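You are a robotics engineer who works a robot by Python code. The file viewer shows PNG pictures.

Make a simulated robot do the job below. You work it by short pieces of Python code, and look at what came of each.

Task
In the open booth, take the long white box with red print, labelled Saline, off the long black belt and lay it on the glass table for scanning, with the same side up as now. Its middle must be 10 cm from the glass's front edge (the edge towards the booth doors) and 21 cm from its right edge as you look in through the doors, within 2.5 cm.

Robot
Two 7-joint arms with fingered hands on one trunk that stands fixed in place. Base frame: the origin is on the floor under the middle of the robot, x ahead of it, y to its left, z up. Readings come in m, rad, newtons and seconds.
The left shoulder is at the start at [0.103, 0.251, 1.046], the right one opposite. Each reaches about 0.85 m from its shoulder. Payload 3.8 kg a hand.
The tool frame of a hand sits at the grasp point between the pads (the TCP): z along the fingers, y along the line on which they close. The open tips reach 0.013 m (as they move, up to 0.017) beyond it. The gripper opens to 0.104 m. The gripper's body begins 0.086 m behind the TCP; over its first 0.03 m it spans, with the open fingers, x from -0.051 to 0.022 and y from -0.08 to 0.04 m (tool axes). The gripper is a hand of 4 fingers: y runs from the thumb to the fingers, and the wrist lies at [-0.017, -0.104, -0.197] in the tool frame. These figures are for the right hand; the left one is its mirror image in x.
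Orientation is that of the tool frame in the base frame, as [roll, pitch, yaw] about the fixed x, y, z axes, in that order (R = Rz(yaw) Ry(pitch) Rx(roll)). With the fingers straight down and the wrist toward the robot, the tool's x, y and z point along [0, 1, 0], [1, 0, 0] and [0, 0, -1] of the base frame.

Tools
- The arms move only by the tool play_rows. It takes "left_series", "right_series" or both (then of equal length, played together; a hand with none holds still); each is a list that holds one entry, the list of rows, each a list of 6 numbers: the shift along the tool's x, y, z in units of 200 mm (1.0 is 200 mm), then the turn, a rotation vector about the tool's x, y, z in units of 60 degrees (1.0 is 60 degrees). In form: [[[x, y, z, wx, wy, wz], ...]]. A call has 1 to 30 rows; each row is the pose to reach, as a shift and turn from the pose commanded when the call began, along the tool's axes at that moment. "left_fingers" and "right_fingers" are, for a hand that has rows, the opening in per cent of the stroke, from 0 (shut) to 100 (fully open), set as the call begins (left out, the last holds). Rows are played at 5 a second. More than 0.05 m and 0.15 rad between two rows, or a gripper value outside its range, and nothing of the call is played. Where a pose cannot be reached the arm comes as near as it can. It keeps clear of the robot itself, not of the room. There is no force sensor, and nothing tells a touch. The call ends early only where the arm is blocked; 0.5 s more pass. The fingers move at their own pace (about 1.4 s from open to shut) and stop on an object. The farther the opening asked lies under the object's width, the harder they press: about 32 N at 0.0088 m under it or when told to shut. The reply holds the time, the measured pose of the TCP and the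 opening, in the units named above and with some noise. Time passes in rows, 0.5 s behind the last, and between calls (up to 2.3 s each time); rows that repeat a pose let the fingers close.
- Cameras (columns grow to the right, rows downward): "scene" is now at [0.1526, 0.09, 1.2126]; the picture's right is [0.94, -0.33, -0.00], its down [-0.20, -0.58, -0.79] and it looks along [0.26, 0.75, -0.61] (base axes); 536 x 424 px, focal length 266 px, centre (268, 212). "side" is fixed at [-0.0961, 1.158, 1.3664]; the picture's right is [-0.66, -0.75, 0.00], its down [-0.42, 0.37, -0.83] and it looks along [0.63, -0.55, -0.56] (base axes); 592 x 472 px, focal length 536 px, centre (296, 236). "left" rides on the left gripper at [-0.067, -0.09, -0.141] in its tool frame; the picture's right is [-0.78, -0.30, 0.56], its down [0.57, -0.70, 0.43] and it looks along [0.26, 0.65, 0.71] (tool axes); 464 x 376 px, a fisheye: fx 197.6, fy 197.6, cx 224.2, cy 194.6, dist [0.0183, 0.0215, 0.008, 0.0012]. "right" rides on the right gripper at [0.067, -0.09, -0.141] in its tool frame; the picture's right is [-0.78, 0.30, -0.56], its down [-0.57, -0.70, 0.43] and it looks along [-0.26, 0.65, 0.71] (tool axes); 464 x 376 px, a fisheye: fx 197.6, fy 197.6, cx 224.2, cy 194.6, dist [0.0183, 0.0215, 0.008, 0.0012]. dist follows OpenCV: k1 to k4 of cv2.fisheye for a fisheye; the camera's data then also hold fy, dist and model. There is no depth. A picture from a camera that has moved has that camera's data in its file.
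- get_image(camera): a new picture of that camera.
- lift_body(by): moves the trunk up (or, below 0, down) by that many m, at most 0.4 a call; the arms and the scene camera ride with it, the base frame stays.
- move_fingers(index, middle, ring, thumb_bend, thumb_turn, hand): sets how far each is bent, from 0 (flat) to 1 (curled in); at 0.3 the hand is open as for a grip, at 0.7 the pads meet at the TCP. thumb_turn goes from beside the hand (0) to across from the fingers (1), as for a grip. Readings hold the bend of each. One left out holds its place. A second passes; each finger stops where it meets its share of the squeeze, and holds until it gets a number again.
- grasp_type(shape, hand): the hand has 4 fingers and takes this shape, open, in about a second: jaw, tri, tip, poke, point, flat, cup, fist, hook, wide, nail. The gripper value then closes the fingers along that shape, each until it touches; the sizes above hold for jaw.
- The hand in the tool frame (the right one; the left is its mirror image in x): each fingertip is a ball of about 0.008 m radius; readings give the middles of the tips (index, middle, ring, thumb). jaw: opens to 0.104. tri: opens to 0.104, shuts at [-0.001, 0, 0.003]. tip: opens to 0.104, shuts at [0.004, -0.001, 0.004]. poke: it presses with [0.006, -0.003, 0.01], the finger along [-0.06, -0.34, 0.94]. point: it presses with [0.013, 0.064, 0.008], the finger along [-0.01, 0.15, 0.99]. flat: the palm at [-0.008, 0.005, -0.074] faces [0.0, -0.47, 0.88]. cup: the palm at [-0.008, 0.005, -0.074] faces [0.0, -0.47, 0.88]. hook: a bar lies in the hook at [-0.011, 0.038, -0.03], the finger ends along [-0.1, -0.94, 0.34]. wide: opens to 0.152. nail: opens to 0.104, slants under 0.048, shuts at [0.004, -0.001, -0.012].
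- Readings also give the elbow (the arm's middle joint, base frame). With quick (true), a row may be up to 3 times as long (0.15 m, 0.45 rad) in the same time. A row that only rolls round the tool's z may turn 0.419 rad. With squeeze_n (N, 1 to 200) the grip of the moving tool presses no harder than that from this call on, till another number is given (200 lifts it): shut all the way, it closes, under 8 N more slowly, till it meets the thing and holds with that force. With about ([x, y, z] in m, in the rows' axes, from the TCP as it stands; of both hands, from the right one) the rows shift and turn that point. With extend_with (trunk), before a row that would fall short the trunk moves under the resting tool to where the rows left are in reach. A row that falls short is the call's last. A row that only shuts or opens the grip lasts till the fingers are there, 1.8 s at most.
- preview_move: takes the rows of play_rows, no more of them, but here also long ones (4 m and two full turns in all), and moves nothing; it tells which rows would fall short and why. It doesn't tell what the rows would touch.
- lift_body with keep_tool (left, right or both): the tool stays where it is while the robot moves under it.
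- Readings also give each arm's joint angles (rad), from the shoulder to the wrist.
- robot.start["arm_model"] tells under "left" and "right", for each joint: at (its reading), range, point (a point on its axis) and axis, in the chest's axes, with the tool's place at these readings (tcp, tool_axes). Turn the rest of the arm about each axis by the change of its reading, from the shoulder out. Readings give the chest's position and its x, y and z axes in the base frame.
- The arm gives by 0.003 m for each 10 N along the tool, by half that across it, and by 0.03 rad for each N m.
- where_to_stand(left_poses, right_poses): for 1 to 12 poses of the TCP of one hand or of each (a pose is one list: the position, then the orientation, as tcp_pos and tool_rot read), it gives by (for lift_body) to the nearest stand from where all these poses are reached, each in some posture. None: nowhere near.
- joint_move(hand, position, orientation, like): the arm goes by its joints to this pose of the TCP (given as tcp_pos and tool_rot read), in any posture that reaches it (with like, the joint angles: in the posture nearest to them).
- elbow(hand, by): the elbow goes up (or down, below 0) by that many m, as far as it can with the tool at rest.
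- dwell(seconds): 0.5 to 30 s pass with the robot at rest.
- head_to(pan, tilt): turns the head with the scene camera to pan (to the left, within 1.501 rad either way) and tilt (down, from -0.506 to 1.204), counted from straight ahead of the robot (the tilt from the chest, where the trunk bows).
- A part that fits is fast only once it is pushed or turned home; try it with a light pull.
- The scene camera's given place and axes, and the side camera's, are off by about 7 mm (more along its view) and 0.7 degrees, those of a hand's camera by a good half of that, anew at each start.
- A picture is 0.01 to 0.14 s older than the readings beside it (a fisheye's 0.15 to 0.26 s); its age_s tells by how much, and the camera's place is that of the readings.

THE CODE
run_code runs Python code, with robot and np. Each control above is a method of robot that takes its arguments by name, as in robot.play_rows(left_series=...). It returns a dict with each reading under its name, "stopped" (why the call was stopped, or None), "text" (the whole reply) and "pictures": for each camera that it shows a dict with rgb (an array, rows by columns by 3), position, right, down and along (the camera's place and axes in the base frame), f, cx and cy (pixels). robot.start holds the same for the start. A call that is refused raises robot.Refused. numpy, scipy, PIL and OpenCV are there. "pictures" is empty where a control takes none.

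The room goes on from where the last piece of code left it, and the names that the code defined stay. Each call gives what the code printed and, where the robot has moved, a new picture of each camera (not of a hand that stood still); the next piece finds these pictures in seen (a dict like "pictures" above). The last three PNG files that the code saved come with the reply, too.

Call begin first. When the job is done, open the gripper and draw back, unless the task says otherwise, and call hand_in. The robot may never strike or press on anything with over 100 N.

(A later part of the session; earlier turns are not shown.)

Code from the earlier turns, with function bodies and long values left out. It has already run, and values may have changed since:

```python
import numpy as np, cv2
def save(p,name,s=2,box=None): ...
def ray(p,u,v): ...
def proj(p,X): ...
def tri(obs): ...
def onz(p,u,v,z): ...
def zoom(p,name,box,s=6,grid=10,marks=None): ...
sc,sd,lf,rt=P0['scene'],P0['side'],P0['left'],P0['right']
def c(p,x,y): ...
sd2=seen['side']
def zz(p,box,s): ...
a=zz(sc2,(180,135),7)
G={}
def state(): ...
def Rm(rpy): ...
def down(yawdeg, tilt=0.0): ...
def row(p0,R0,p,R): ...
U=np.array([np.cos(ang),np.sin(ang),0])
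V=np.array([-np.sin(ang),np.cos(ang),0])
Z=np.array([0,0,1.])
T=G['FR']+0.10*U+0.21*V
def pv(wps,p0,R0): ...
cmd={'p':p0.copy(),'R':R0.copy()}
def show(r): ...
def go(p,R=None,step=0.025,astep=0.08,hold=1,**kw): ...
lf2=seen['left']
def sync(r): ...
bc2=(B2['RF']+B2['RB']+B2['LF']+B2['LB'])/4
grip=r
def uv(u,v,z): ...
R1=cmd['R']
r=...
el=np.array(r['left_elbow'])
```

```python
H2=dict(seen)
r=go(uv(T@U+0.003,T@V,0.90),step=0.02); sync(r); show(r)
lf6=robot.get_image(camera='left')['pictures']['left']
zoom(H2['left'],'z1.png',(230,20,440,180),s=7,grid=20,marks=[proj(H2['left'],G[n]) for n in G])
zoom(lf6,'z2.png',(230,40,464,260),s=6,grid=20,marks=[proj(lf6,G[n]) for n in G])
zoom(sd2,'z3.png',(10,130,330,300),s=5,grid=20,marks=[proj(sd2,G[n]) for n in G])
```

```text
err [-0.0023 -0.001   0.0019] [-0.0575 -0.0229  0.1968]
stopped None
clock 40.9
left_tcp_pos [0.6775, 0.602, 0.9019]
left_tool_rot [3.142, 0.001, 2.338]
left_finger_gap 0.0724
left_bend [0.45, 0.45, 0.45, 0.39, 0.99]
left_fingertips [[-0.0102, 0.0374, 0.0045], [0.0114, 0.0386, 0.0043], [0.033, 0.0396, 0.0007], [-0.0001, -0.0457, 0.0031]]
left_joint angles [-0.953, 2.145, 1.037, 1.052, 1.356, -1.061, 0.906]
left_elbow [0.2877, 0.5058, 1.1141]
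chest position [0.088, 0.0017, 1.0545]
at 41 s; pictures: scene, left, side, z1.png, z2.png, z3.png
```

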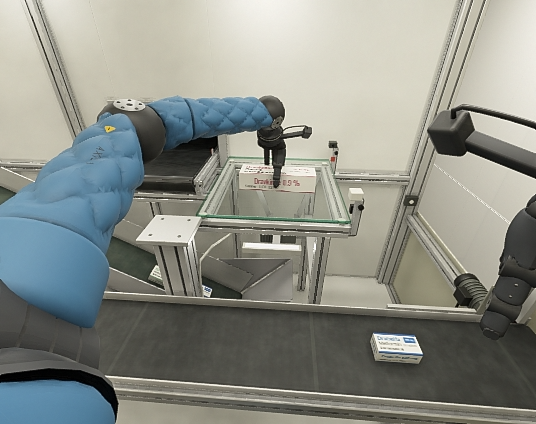

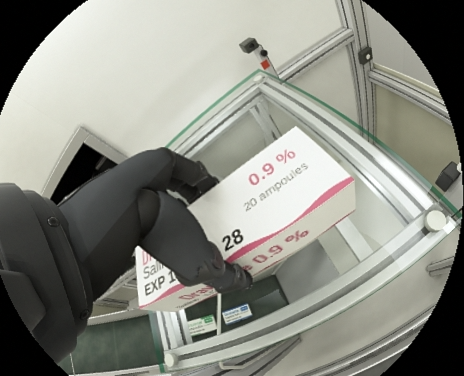

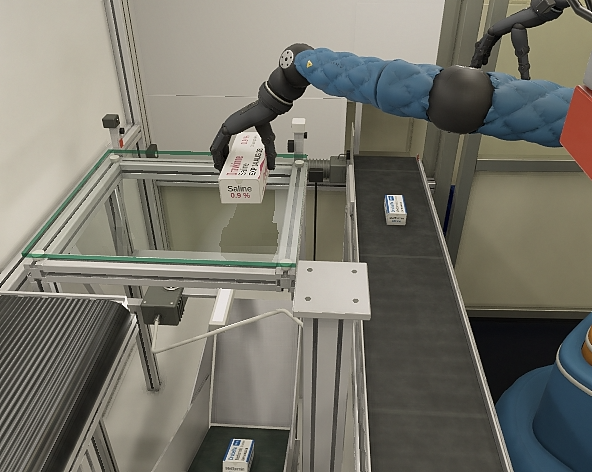

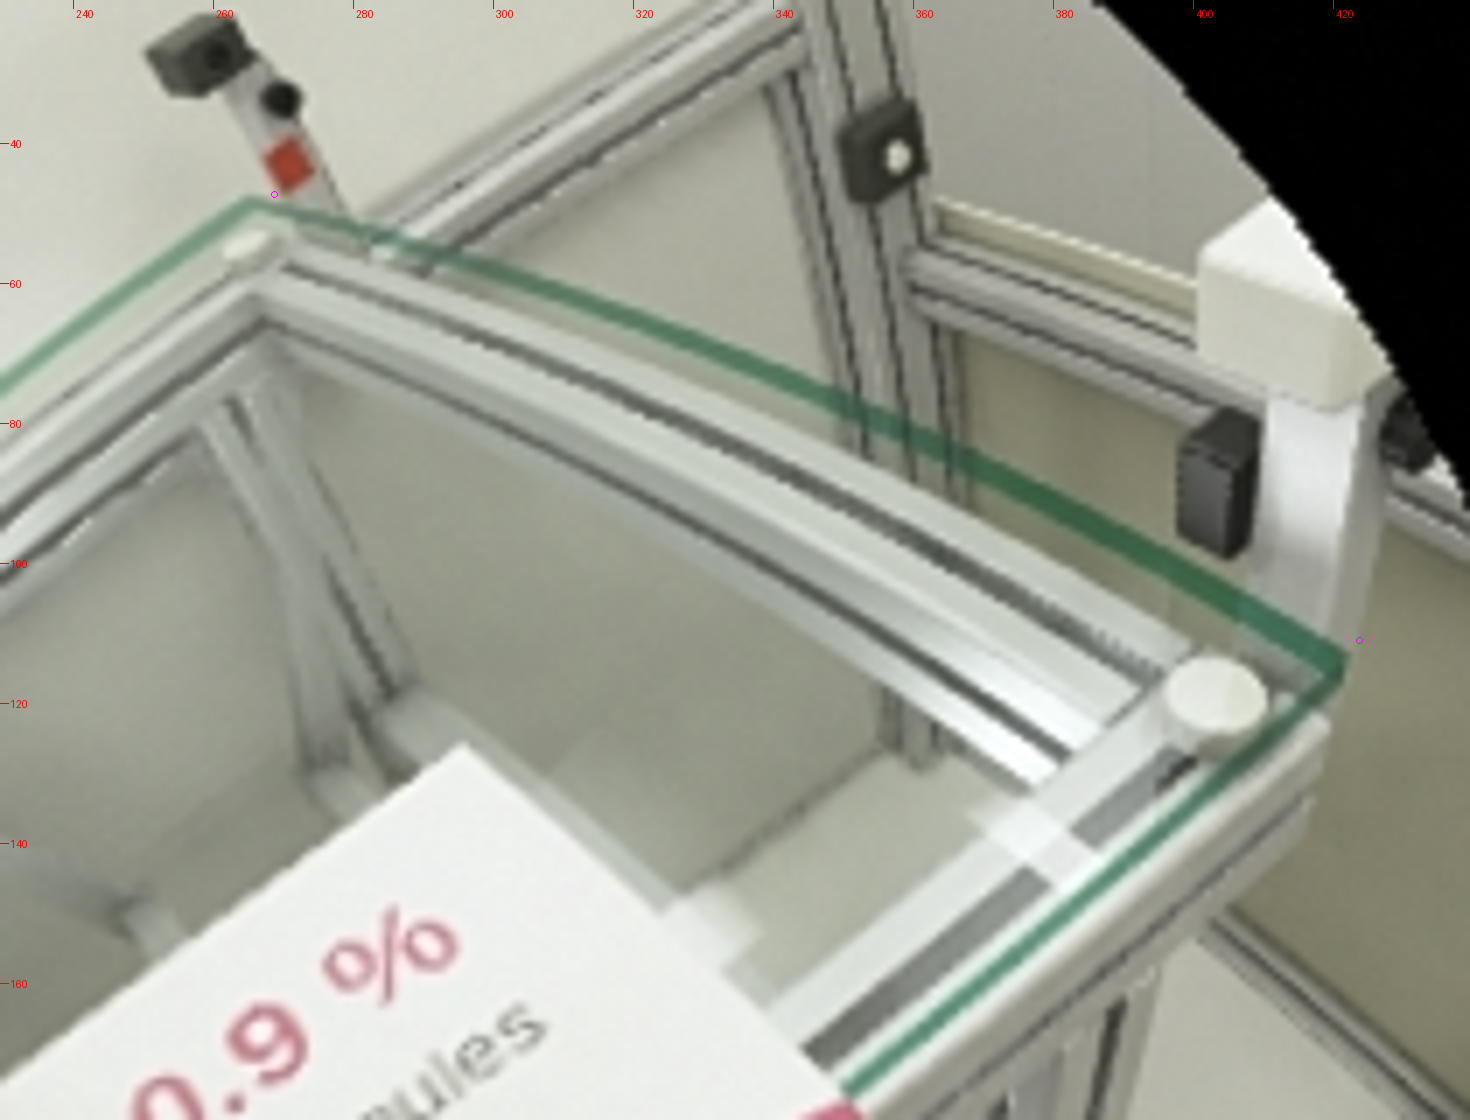

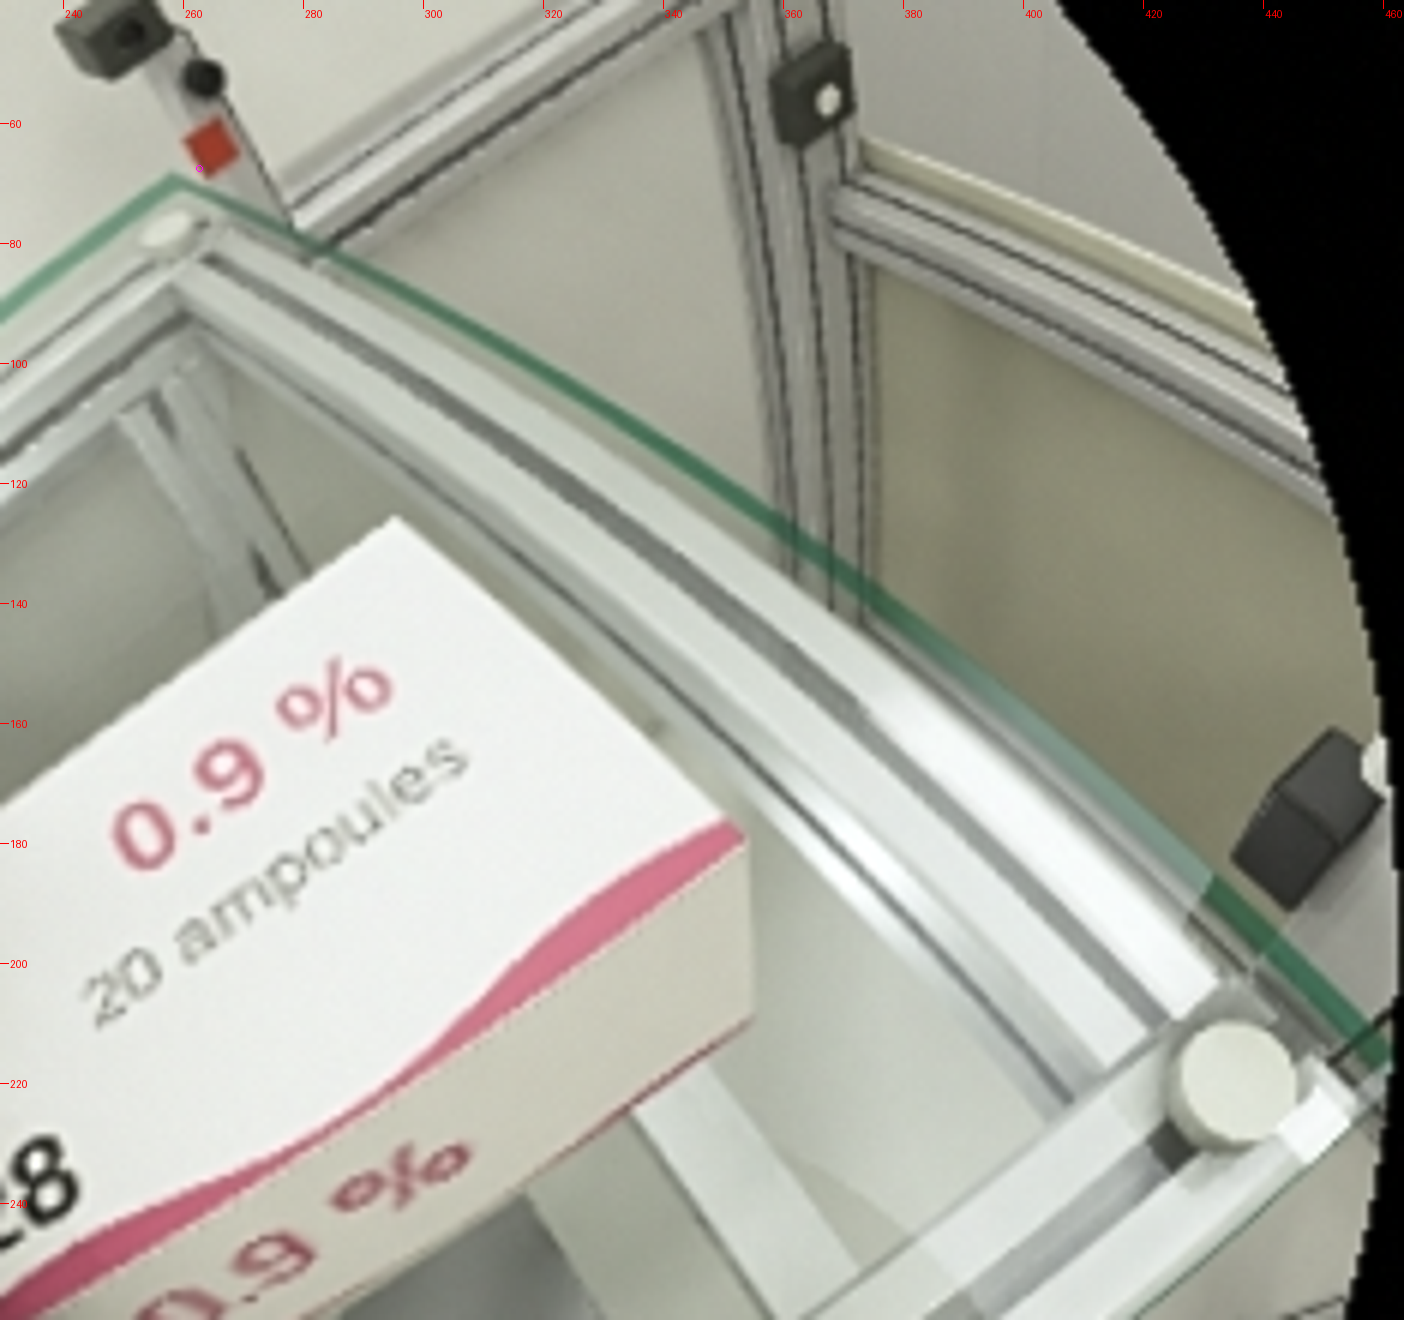

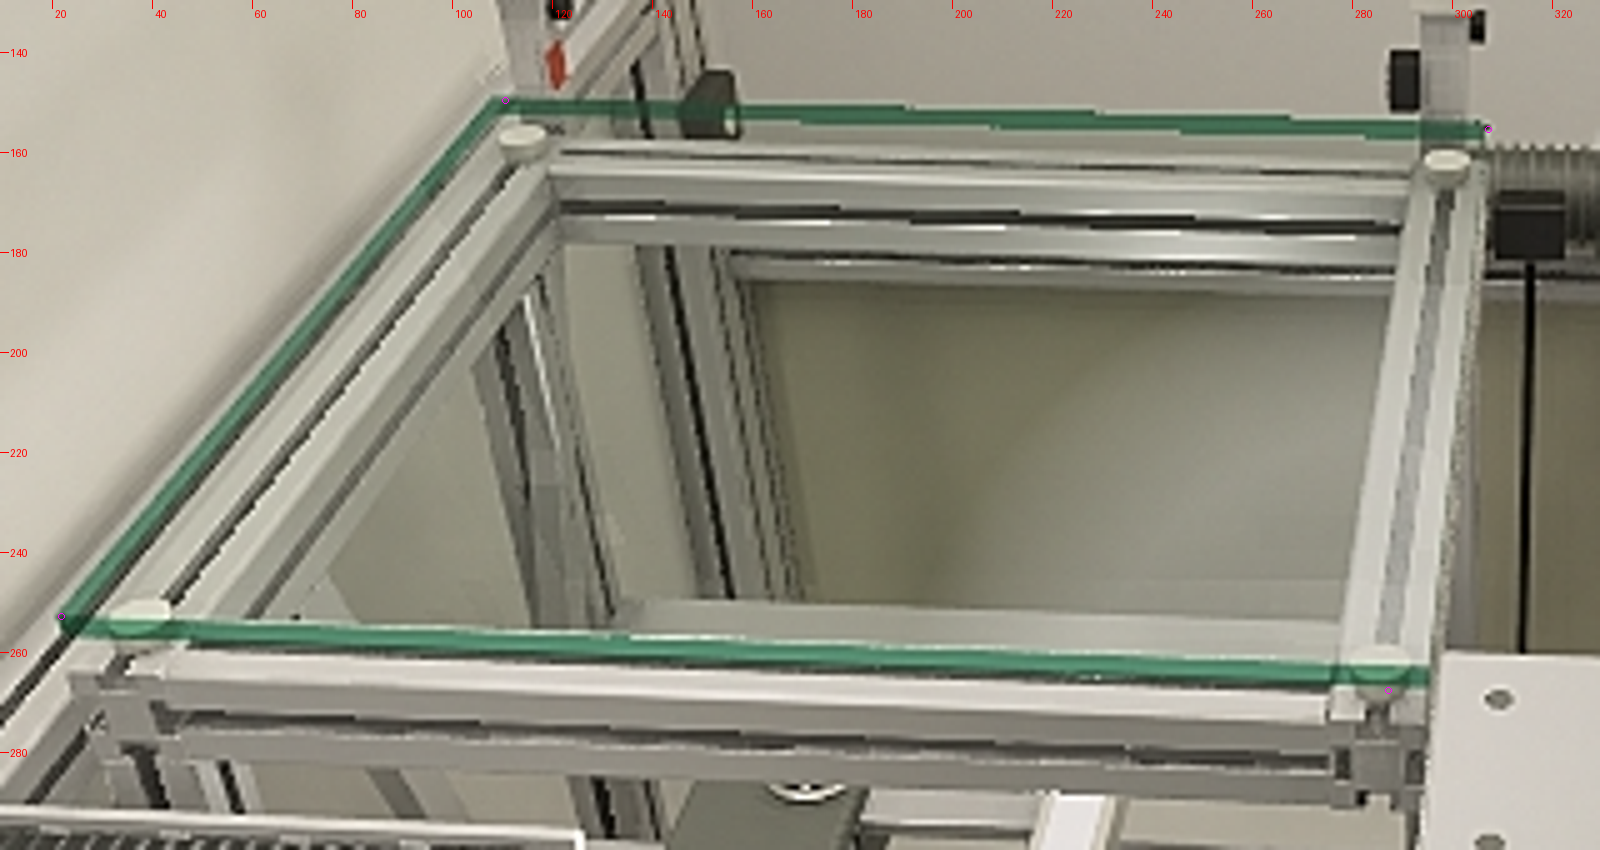

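```python
h=zz(H2['left'],(230,20),7); k6=zz(lf6,(230,40),6); s_=zz(sd2,(10,130),5)
G2={}
for n,o in {'FR':[h(1350,651),s_(1486,121),c(lf,617,275),a(1196,595)],
 'FR_sd_h':[h(1350,651),s_(1486,121)],
 'BR':[h(250,197),k6(175,172),s_(492,95)],
 'BL':[s_(56,614),zz(lf2,(170,0),6)(104,400),a(338,146)],
 'FL':[s_(1429,667),zz(lf2,(170,0),6)(338,648)],
 'padFR':[h(1215,696),k6(1238,1080),s_(1447,159)],
 'padBR':[h(248,247),k6(167,229),s_(522,136)],
 }.items():
    X,er=tri(o);G2[n]=X;print(n,X,er,'uv',round(X@U,4),round(X@V,4))
sd6=seen['side'];sc6=seen['scene']
zoom(sd6,'z1.png',(190,110,310,230),s=9)
zoom(sc6,'z2.png',(220,140,340,230),s=10)
print('hand box pts'); 
for n,xy in {'RB':(394,515),'RF':(746,837),'RFb':(753,1019)}.items():
    print(n,k6(*xy)[1:])
```

```text
FR [0.7515 0.381  0.8257] [0.0021, 0.0043, 0.0019, 0.0011] uv 0.8048 -0.2494
FR_sd_h [0.7458 0.3855 0.832 ] [0.0023, 0.0023] uv 0.8038 -0.2422
BR [1.0841 0.7195 0.8298] [0.0007, 0.0008, 0.0013] uv 1.2792 -0.2377
BL [0.7836 1.0188 0.8286] [0.0008, 0.0011, 0.0018] uv 1.2717 0.1863
FL [0.4466 0.6837 0.8295] [0.0014, 0.0014] uv 0.7965 0.1802
padFR [0.7435 0.4122 0.8219] [0.0023, 0.0005, 0.002] uv 0.8208 -0.2214
padBR [1.0556 0.7201 0.8195] [0.0008, 0.0004, 0.0006] uv 1.2592 -0.2174
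hand box pts
RB (295.1666666666667, 125.33333333333333)
RF (353.8333333333333, 179.0)
RFb (355.0, 209.33333333333334)
at 41 s; pictures: z1.png, z2.png
```

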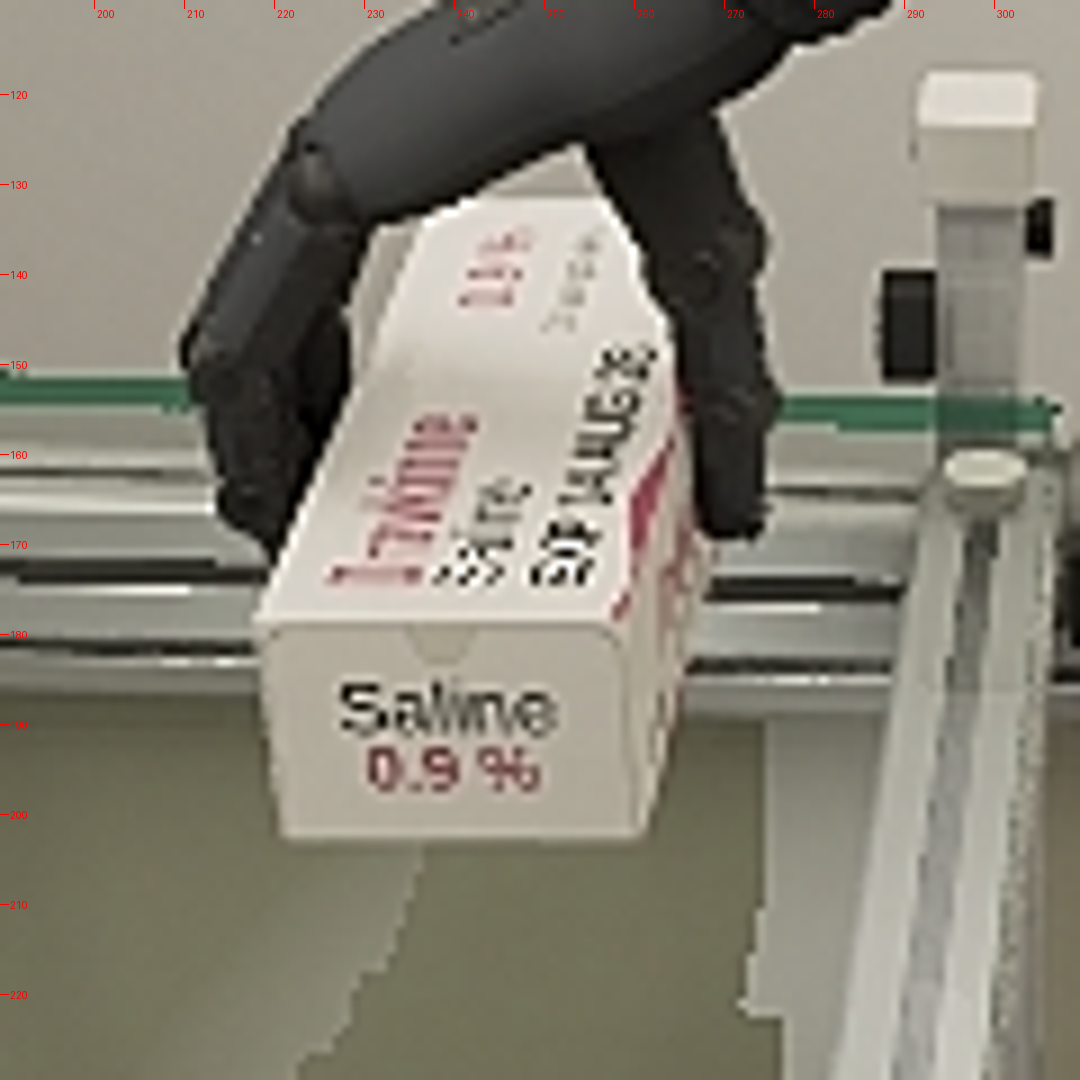

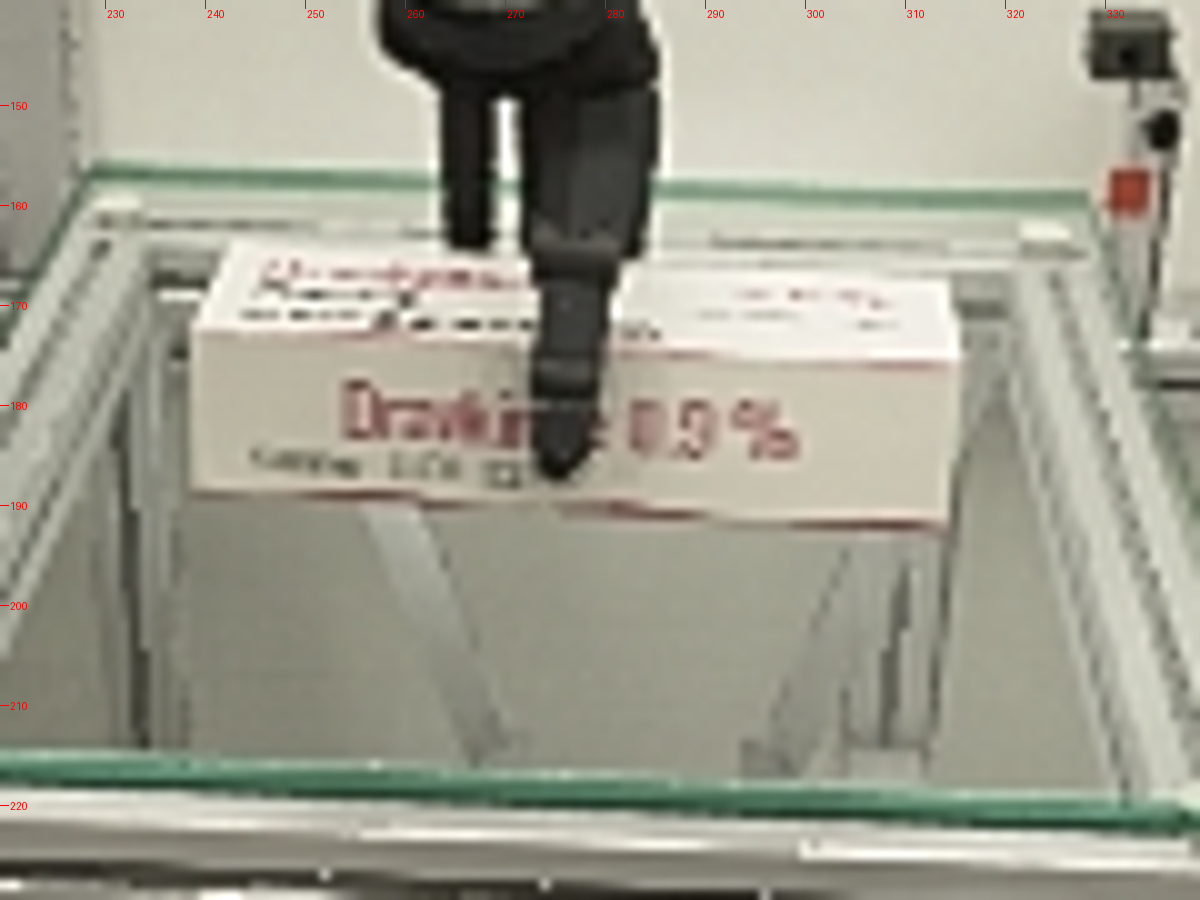

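```python
d=zz(sd6,(190,110),9); b=zz(sc6,(220,140),10)
B3={}
for n,o in {'LF':[d(626,622),b(192,329),(lf6,138.5,308)],'LB':[d(253,619),b(228,241)],'LFb':[d(640,838),b(188,492)],
  'RF':[k6(746,837),b(962,364)],'RB':[k6(394,515),b(949,280)],'RFb':[k6(753,1019),b(950,530)]}.items():
    X,er=tri(o);B3[n]=X;print(n,X,er,'uv',round(X@U,4),round(X@V,4))
bc3=(B3['RF']+B3['RB']+B3['LF']+B3['LB'])/4
tcp=np.array(r['left_tcp_pos'])
print('box uv',bc3@U,bc3@V,bc3[2],'tcp',tcp@U,tcp@V,tcp[2])
off=bc2-np.array(grip['left_tcp_pos']); print('offset at grip',off@U,off@V,off[2])
sync(r)
r=go(uv(0.903,-0.037,0.866),down(44.6),step=0.01,hold=2); sync(r); show(r)
tcp=np.array(r['left_tcp_pos']);print(tcp@U,tcp@V)
```

```text
LF [0.5803 0.6517 0.9265] [0.0009, 0.001, 0.0009] uv 0.8702 0.0642
LB [0.6328 0.7045 0.924 ] [0.0002, 0.0002] uv 0.9447 0.0656
LFb [0.5774 0.6528 0.8776] [0.0009, 0.0009] uv 0.8689 0.067
RF [0.7294 0.4987 0.9227] [0.0024, 0.0024] uv 0.8708 -0.1494
RB [0.7887 0.5533 0.9143] [0.0029, 0.0029] uv 0.9515 -0.1515
RFb [0.7288 0.4976 0.8718] [0.0031, 0.0031] uv 0.8697 -0.1499
box uv 0.9093012109944038 -0.04281100614941965 0.9218728161022538 tcp 0.9054700702831336 -0.03916888843785337 0.9019
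offset at grip 0.00038704407698727784 0.0007301999067512927 0.02361736104164114
err [ 0.0009 -0.0005  0.0004] [-0.0646 -0.016  -0.0695]
stopped None
clock 42.8
left_tcp_pos [0.6751, 0.6013, 0.8664]
left_tool_rot [-3.141, 0.001, 2.348]
left_finger_gap 0.0734
left_bend [0.45, 0.45, 0.45, 0.38, 0.99]
left_fingertips [[-0.0102, 0.0374, 0.0045], [0.0114, 0.0386, 0.0043], [0.033, 0.0396, 0.0007], [-0.0001, -0.0467, 0.0048]]
left_joint angles [-1.012, 2.154, 0.956, 1.065, 1.36, -0.958, 0.983]
left_elbow [0.2877, 0.5041, 1.1124]
chest position [0.0835, 0.0015, 1.0632]
0.9032594282108874 -0.03800138613446612
at 43 s; pictures: scene, left, side
```

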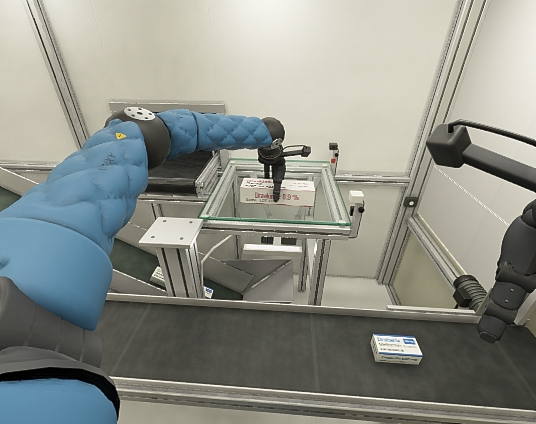

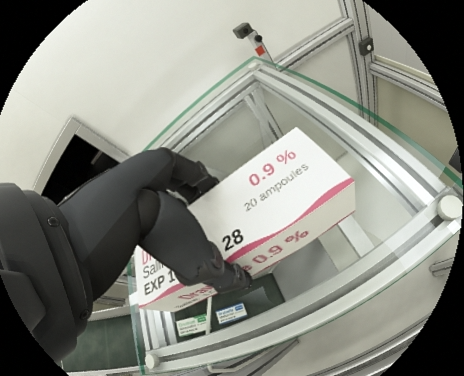

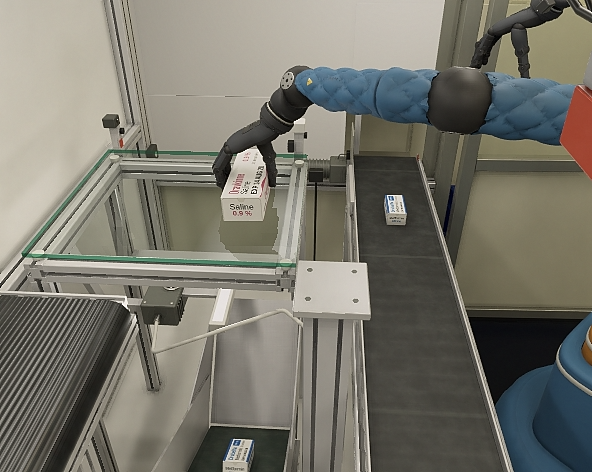

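```python
def gray(p): return cv2.cvtColor(p['rgb'],cv2.COLOR_RGB2GRAY).astype(np.float32)
def track(ref,box,img,rng=12):
    x0,y0,x1,y1=box; S_=4
    t=cv2.resize(ref[y0:y1,x0:x1],None,fx=S_,fy=S_,interpolation=cv2.INTER_CUBIC)
    w=cv2.resize(img[y0-rng:y1+rng,x0-rng:x1+rng],None,fx=S_,fy=S_,interpolation=cv2.INTER_CUBIC)
    m=cv2.matchTemplate(w,t,cv2.TM_CCOEFF_NORMED); _,mx,_,l=cv2.minMaxLoc(m)
    return round(l[0]/S_-rng,2),round(l[1]/S_-rng,2),round(mx,2)
refS=gray(seen['side']); refL=gray(seen['left'])
z0=r['left_tcp_pos'][2]
def stepdown(dz):
    r=robot.play_rows(left_series=[[[0,0,dz/0.2,0,0,0]]*2])
    s1=robot.get_image(camera='side')['pictures']['side']; l1=robot.get_image(camera='left')['pictures']['left']
    print(r['stopped'],r['left_tcp_pos'],r['left_tool_rot'],'side',track(refS,(226,196,260,220),gray(s1)),'hand R',track(refL,(265,145,315,190),gray(l1),6),'hand L',track(refL,(141,280,165,303),gray(l1),6),r['left_finger_gap'])
    return r
for i in range(5): r=stepdown(0.0025)
```

```text
None [0.675, 0.6017, 0.8631] [-3.141, 0.001, 2.348] side (0.0, 1.25, 0.82) hand R (0.25, 0.0, 0.98) hand L (0.0, 0.0, 1.0) 0.0733
None [0.6758, 0.6011, 0.86] [-3.141, 0.001, 2.348] side (1.0, 3.0, 0.93) hand R (-0.5, -1.25, 0.96) hand L (1.0, 0.75, 0.99) 0.072
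None [0.6765, 0.6014, 0.858] [3.139, 0.004, 2.35] side (1.0, 3.75, 0.71) hand R (-1.0, -1.25, 0.96) hand L (1.25, 0.75, 0.99) 0.0732
None [0.6772, 0.6013, 0.8584] [3.137, 0.003, 2.349] side (0.75, 4.0, 0.87) hand R (-1.0, -1.25, 0.96) hand L (1.0, 1.0, 0.99) 0.0729
None [0.6763, 0.6027, 0.859] [3.136, 0.002, 2.351] side (0.25, 4.0, 0.83) hand R (-1.25, -1.0, 0.96) hand L (1.0, 1.25, 0.98) 0.0731
at 47 s; pictures: scene, left, side
```

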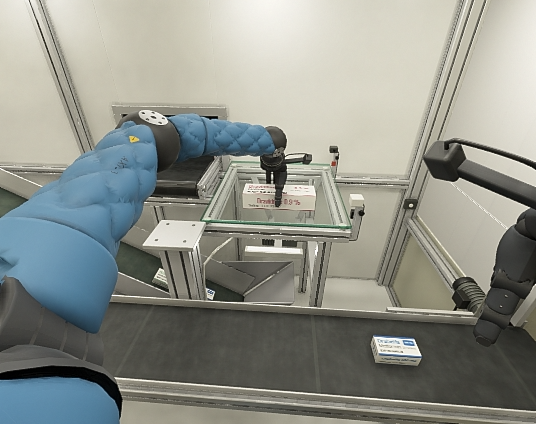

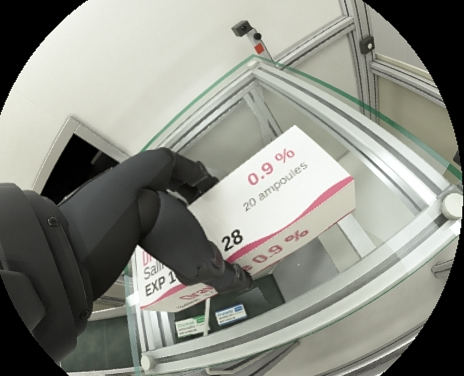

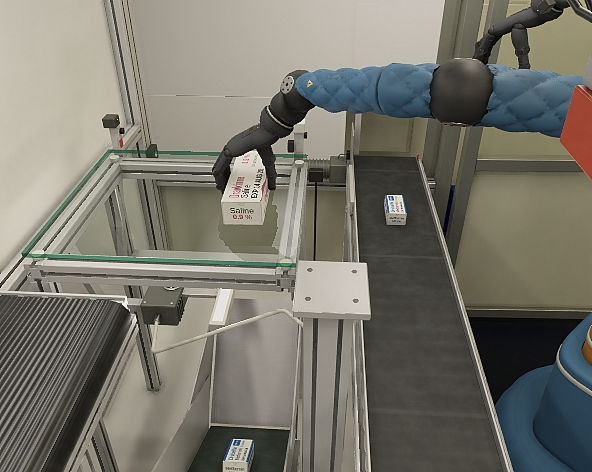

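```python
r=stepdown(-0.003); print(r['chest position'])
r=robot.play_rows(left_series=[[[0,0,0,0,0,0]]*5],left_fingers=100); show(r)
s1=robot.get_image(camera='side')['pictures']['side']; print(track(refS,(226,196,260,220),gray(s1)))
```

```text
None [0.6759, 0.6025, 0.8592] [3.136, 0.0, 2.351] side (0.25, 4.0, 0.81) hand R (-1.25, -1.25, 0.97) hand L (1.0, 1.0, 0.99) 0.0734
[0.0779, 0.0012, 1.073]
stopped None
clock 50.5
left_tcp_pos [0.6763, 0.6019, 0.8569]
left_tool_rot [-3.141, -0.004, 2.35]
left_finger_gap 0.0948
left_bend [0.33, 0.3, 0.3, 0.36, 0.97]
left_fingertips [[-0.0118, 0.0542, 0.0035], [0.0113, 0.0599, 0.0044], [0.0342, 0.0598, 0.0009], [-0.0002, -0.0604, 0.0011]]
left_joint angles [-1.011, 2.21, 0.813, 1.025, 1.452, -0.871, 0.998]
left_elbow [0.2977, 0.4963, 1.1263]
chest position [0.0789, 0.0022, 1.0733]
(0.0, 4.0, 0.89)
at 51 s; pictures: scene, left, side
```

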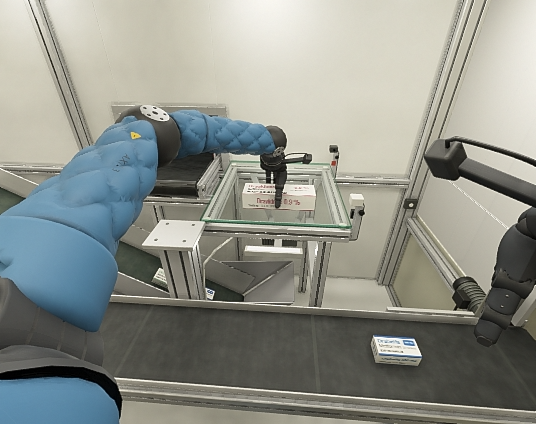

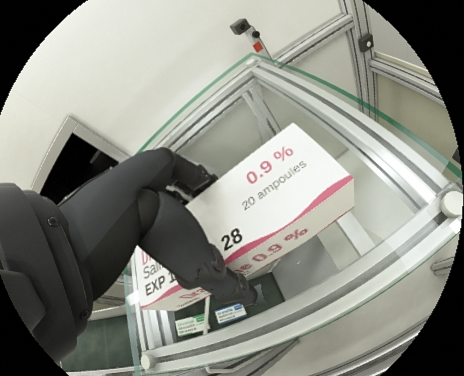

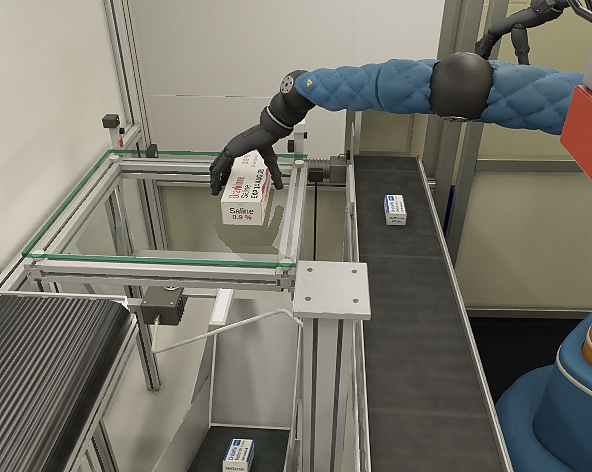

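```python
r=robot.dwell(seconds=0.7); print(r['left_finger_gap'],r['left_fingertips'])
sync(r); cmd['R']=Rm(r['left_tool_rot'])
r=go(cmd['p']+[0,0,0.09],step=0.012); sync(r)
lf7=robot.get_image(camera='left')['pictures']['left']
if not r['stopped']:
    r=go(uv(0.74,0.08,0.99),down(40),step=0.025); sync(r)
show(r)
r=robot.dwell(seconds=1.0)
sd8=robot.get_image(camera='side')['pictures']['side'];sc8=robot.get_image(camera='scene')['pictures']['scene'];lf8=robot.get_image(camera='left')['pictures']['left']
print(track(refS,(226,196,260,220),gray(sd8)))
zoom(sd8,'z1.png',(190,130,330,280),s=8)
zoom(sc8,'z2.png',(190,150,370,240),s=8)
zoom(lf8,'z3.png',(170,50,430,290),s=5,grid=20)
```

```text
0.0949 [[-0.0115, 0.0549, 0.0042], [0.0113, 0.0599, 0.0044], [0.0342, 0.0598, 0.0009], [-0.0002, -0.0604, 0.0011]]
err [ 0.     -0.0009 -0.001 ] [0. 0. 0.]
err [-0.0016  0.0018  0.0031] [-0.02   -0.5104  0.1198]
stopped None
clock 60.8
left_tcp_pos [0.4741, 0.5742, 0.9931]
left_tool_rot [3.135, 0.006, 2.271]
left_finger_gap 0.0949
left_bend [0.31, 0.3, 0.3, 0.36, 0.97]
left_fingertips [[-0.0121, 0.0579, 0.0034], [0.0113, 0.0599, 0.0044], [0.0342, 0.0598, 0.0009], [-0.0002, -0.0604, 0.0011]]
left_joint angles [-0.099, 1.499, 0.745, 1.909, 1.114, -1.62, 0.885]
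left_elbow [0.1137, 0.5729, 1.0626]
chest position [0.0783, 0.0022, 1.0731]
(0.0, 4.0, 0.89)
at 64 s; pictures: scene, left, side, z1.png, z2.png, z3.png
```

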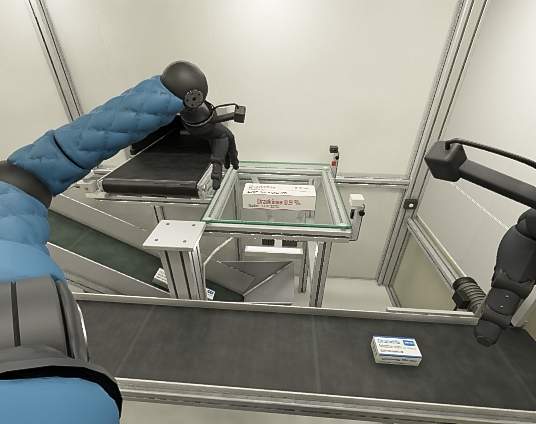

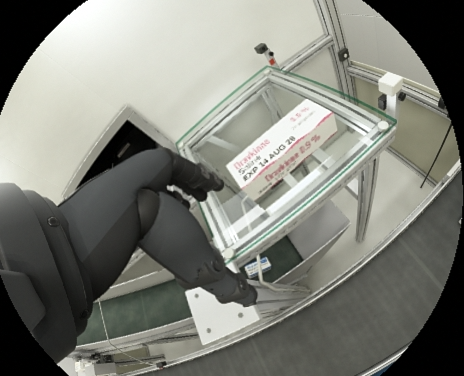

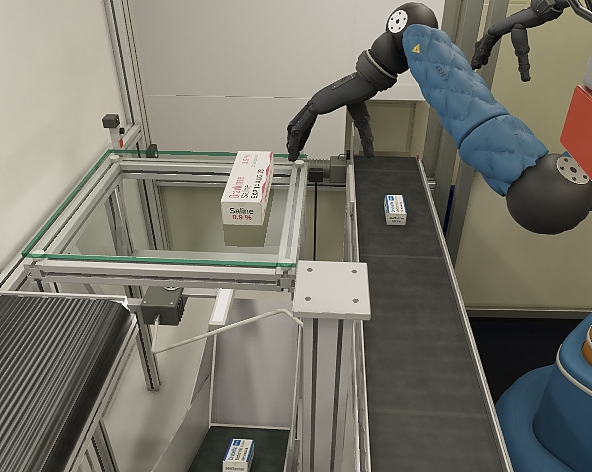

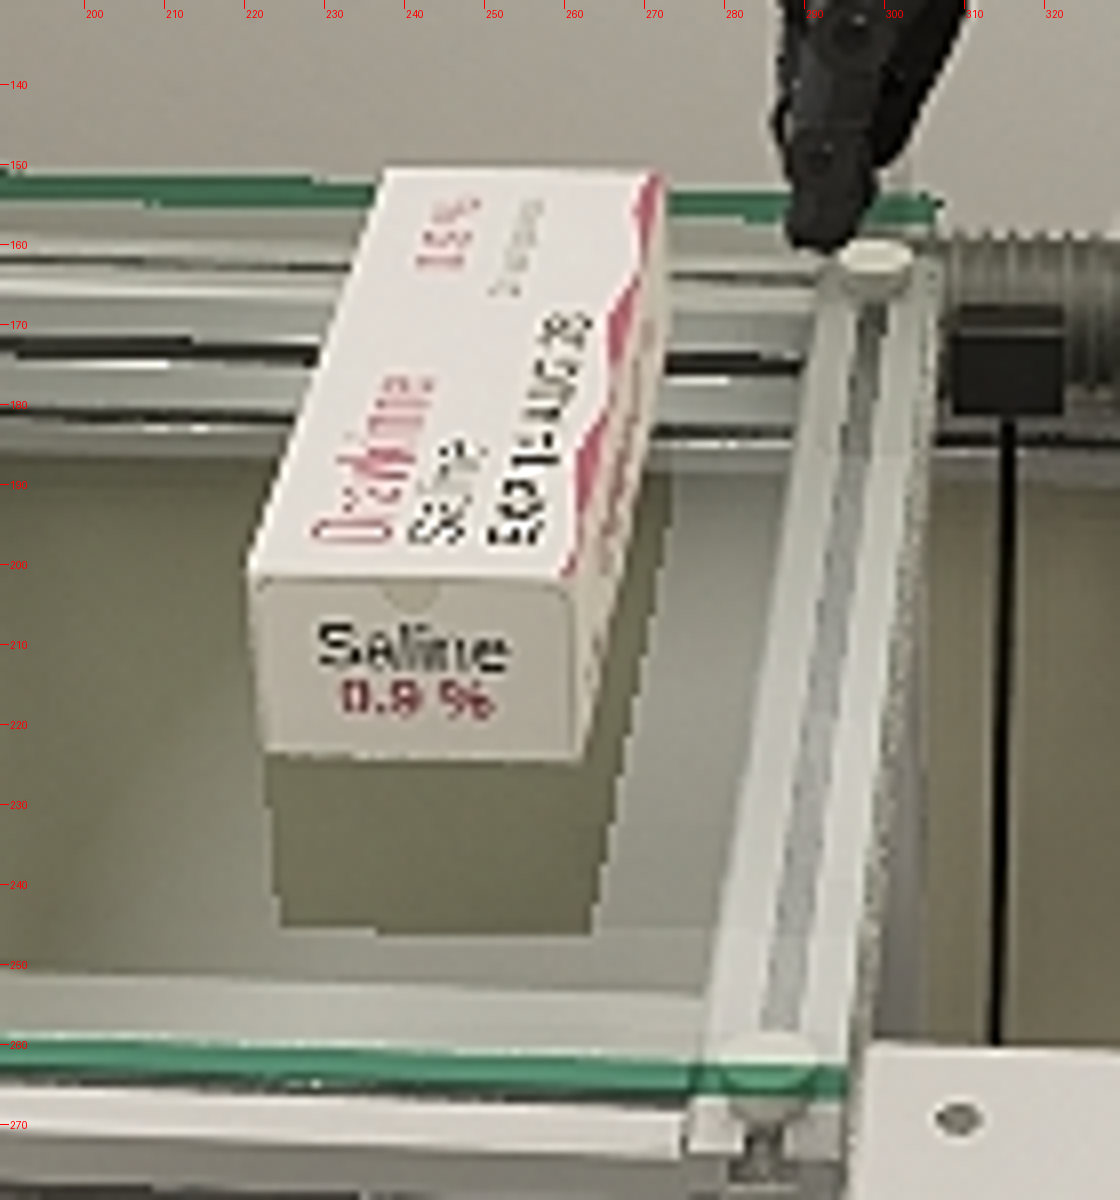

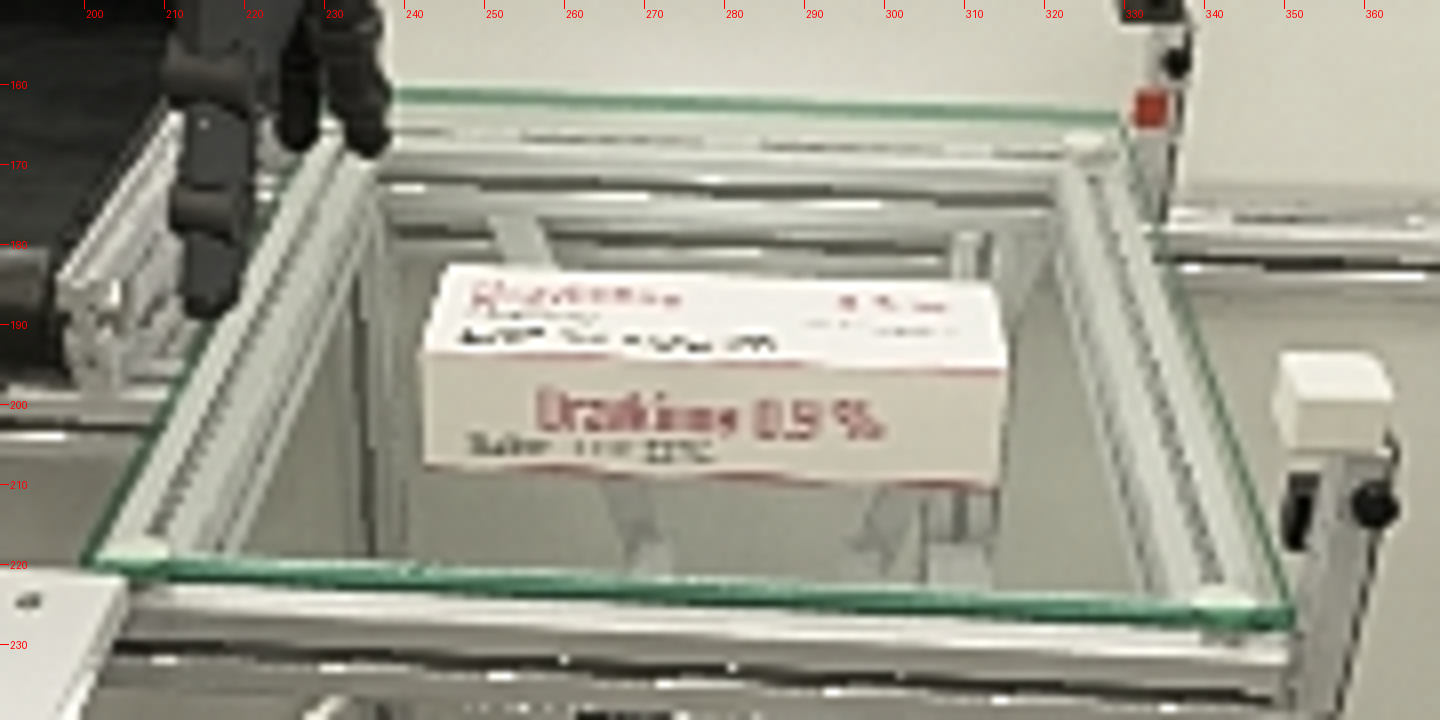

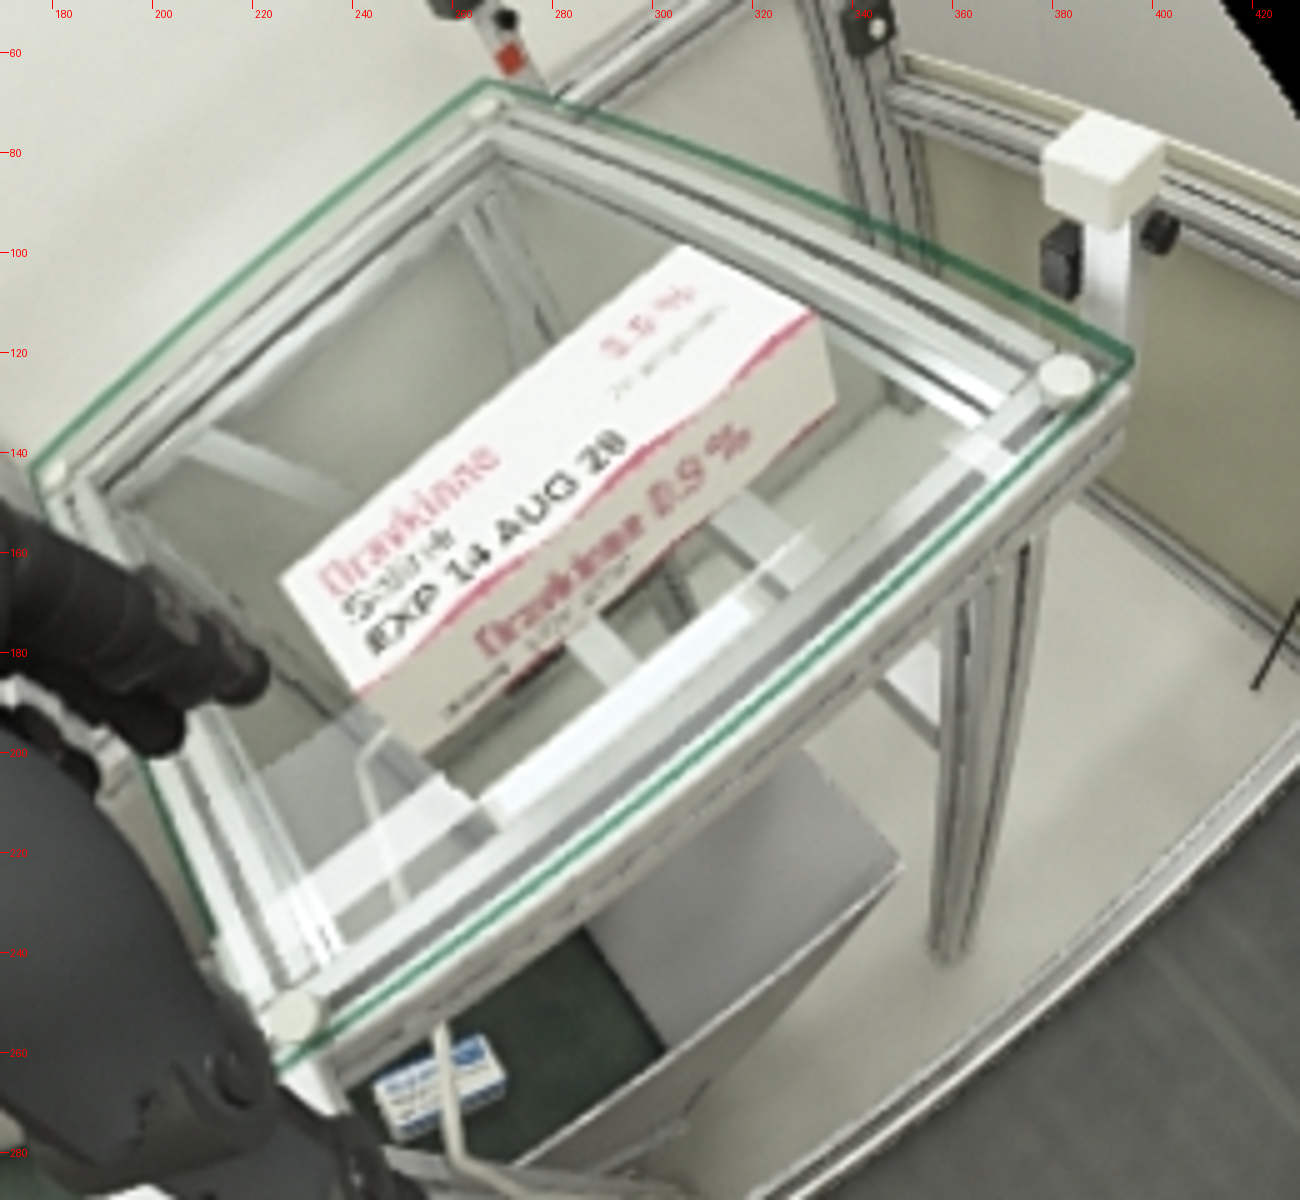

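```python
d=zz(sd8,(190,130),8); b=zz(sc8,(190,150),8); e=zz(lf8,(170,50),5)
zg=0.831; zt=zg+0.048
def meas(name,FR,FL,BR,tops):
    FR,FL,BR=[onz(*x,zg) for x in (FR,FL,BR)]
    C=np.mean([onz(*x,zt) for x in tops],0); C[2]=zg
    dist=lambda P,A,B_: np.linalg.norm(np.cross(P-A,B_-A))/np.linalg.norm(B_-A)
    print(name,'front %.4f right %.4f'%(dist(C,FR,FL),dist(C,FR,BR)),'glass w %.3f d %.3f'%(np.linalg.norm(FL-FR),np.linalg.norm(BR-FR)))
meas('side',d(938,194),d(846,1066),s_(492,95),[d(384,167),d(663,172),d(572,578),d(247,573)])
meas('scene',b(1295,608),b(82,553),b(1122,115),[b(446,264),b(994,283),b(1008,370),b(422,348)])
meas('hand',e(1136,352),e(277,1063),e(487,77),[e(682,243),e(819,313),e(358,699),e(277,580)])
Cs=[tri(o)[0] for o in ([d(384,167),b(994,283),e(682,243)],[d(663,172),b(1008,370),e(819,313)],[d(572,578),b(422,348),e(358,699)],[d(247,573),b(446,264),e(277,580)])]
C=np.mean(Cs,0); FR=tri([d(938,194),b(1295,608),e(1136,352)])[0]; FL=tri([d(846,1066),b(82,553),e(277,1063)])[0]; BR=tri([s_(492,95),b(1122,115),e(487,77)])[0]
f=lambda P,A,B_: abs((P-A)[0]*(B_-A)[1]-(P-A)[1]*(B_-A)[0])/np.linalg.norm((B_-A)[:2])
print('tri front %.4f right %.4f'%(f(C,FR,FL),f(C,FR,BR)),[round(x[2],3) for x in Cs])
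sync(r)
r=go(uv(0.62,0.14,1.0),down(20),step=0.025); sync(r); show(r)
r=robot.head_to(pan=1.236,tilt=0.656)
```

```text
side front 0.1071 right 0.2033 glass w 0.427 d 0.474
scene front 0.1117 right 0.2040 glass w 0.426 d 0.455
hand front 0.1083 right 0.2019 glass w 0.414 d 0.472
tri front 0.1074 right 0.2072 [np.float64(0.877), np.float64(0.878), np.float64(0.88), np.float64(0.879)]
err [ 0.0012 -0.001  -0.0047] [-0.1991 -0.2912 -0.1062]
stopped None
clock 68.7
left_tcp_pos [0.349, 0.531, 0.9953]
left_tool_rot [3.138, 0.005, 1.918]
left_finger_gap 0.0949
left_bend [0.31, 0.3, 0.3, 0.36, 0.97]
left_fingertips [[-0.0121, 0.0579, 0.0034], [0.0113, 0.0599, 0.0044], [0.0342, 0.0598, 0.0009], [-0.0002, -0.0604, 0.0011]]
left_joint angles [-0.237, 1.124, 1.285, 2.248, 1.306, -1.888, 0.478]
left_elbow [0.0533, 0.5531, 0.9617]
chest position [0.0786, 0.003, 1.0734]
at 71 s; pictures: scene, left, side
```

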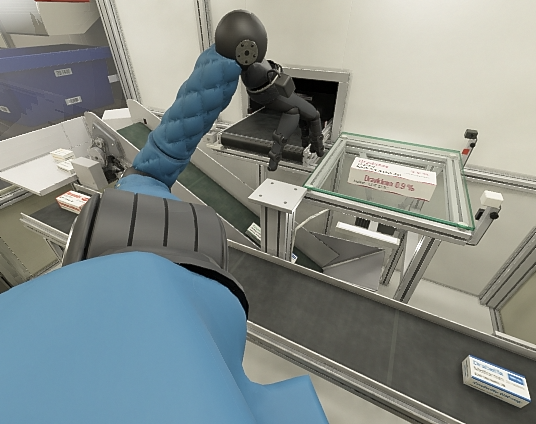

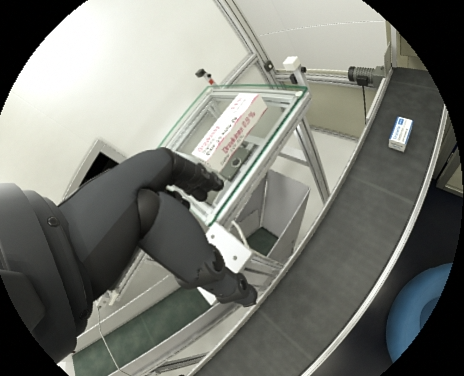

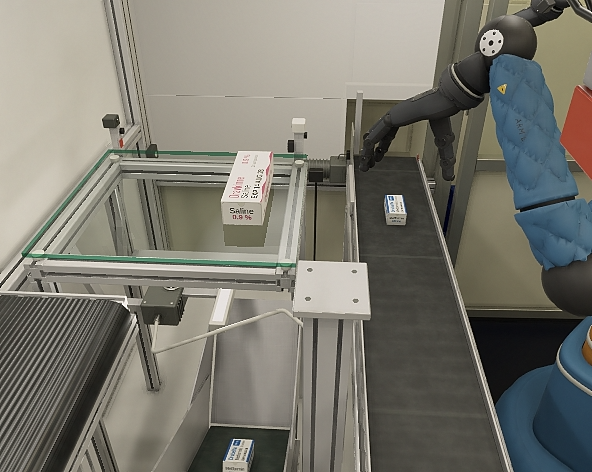

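Request:
hand_in()

```text
Handed in.
```

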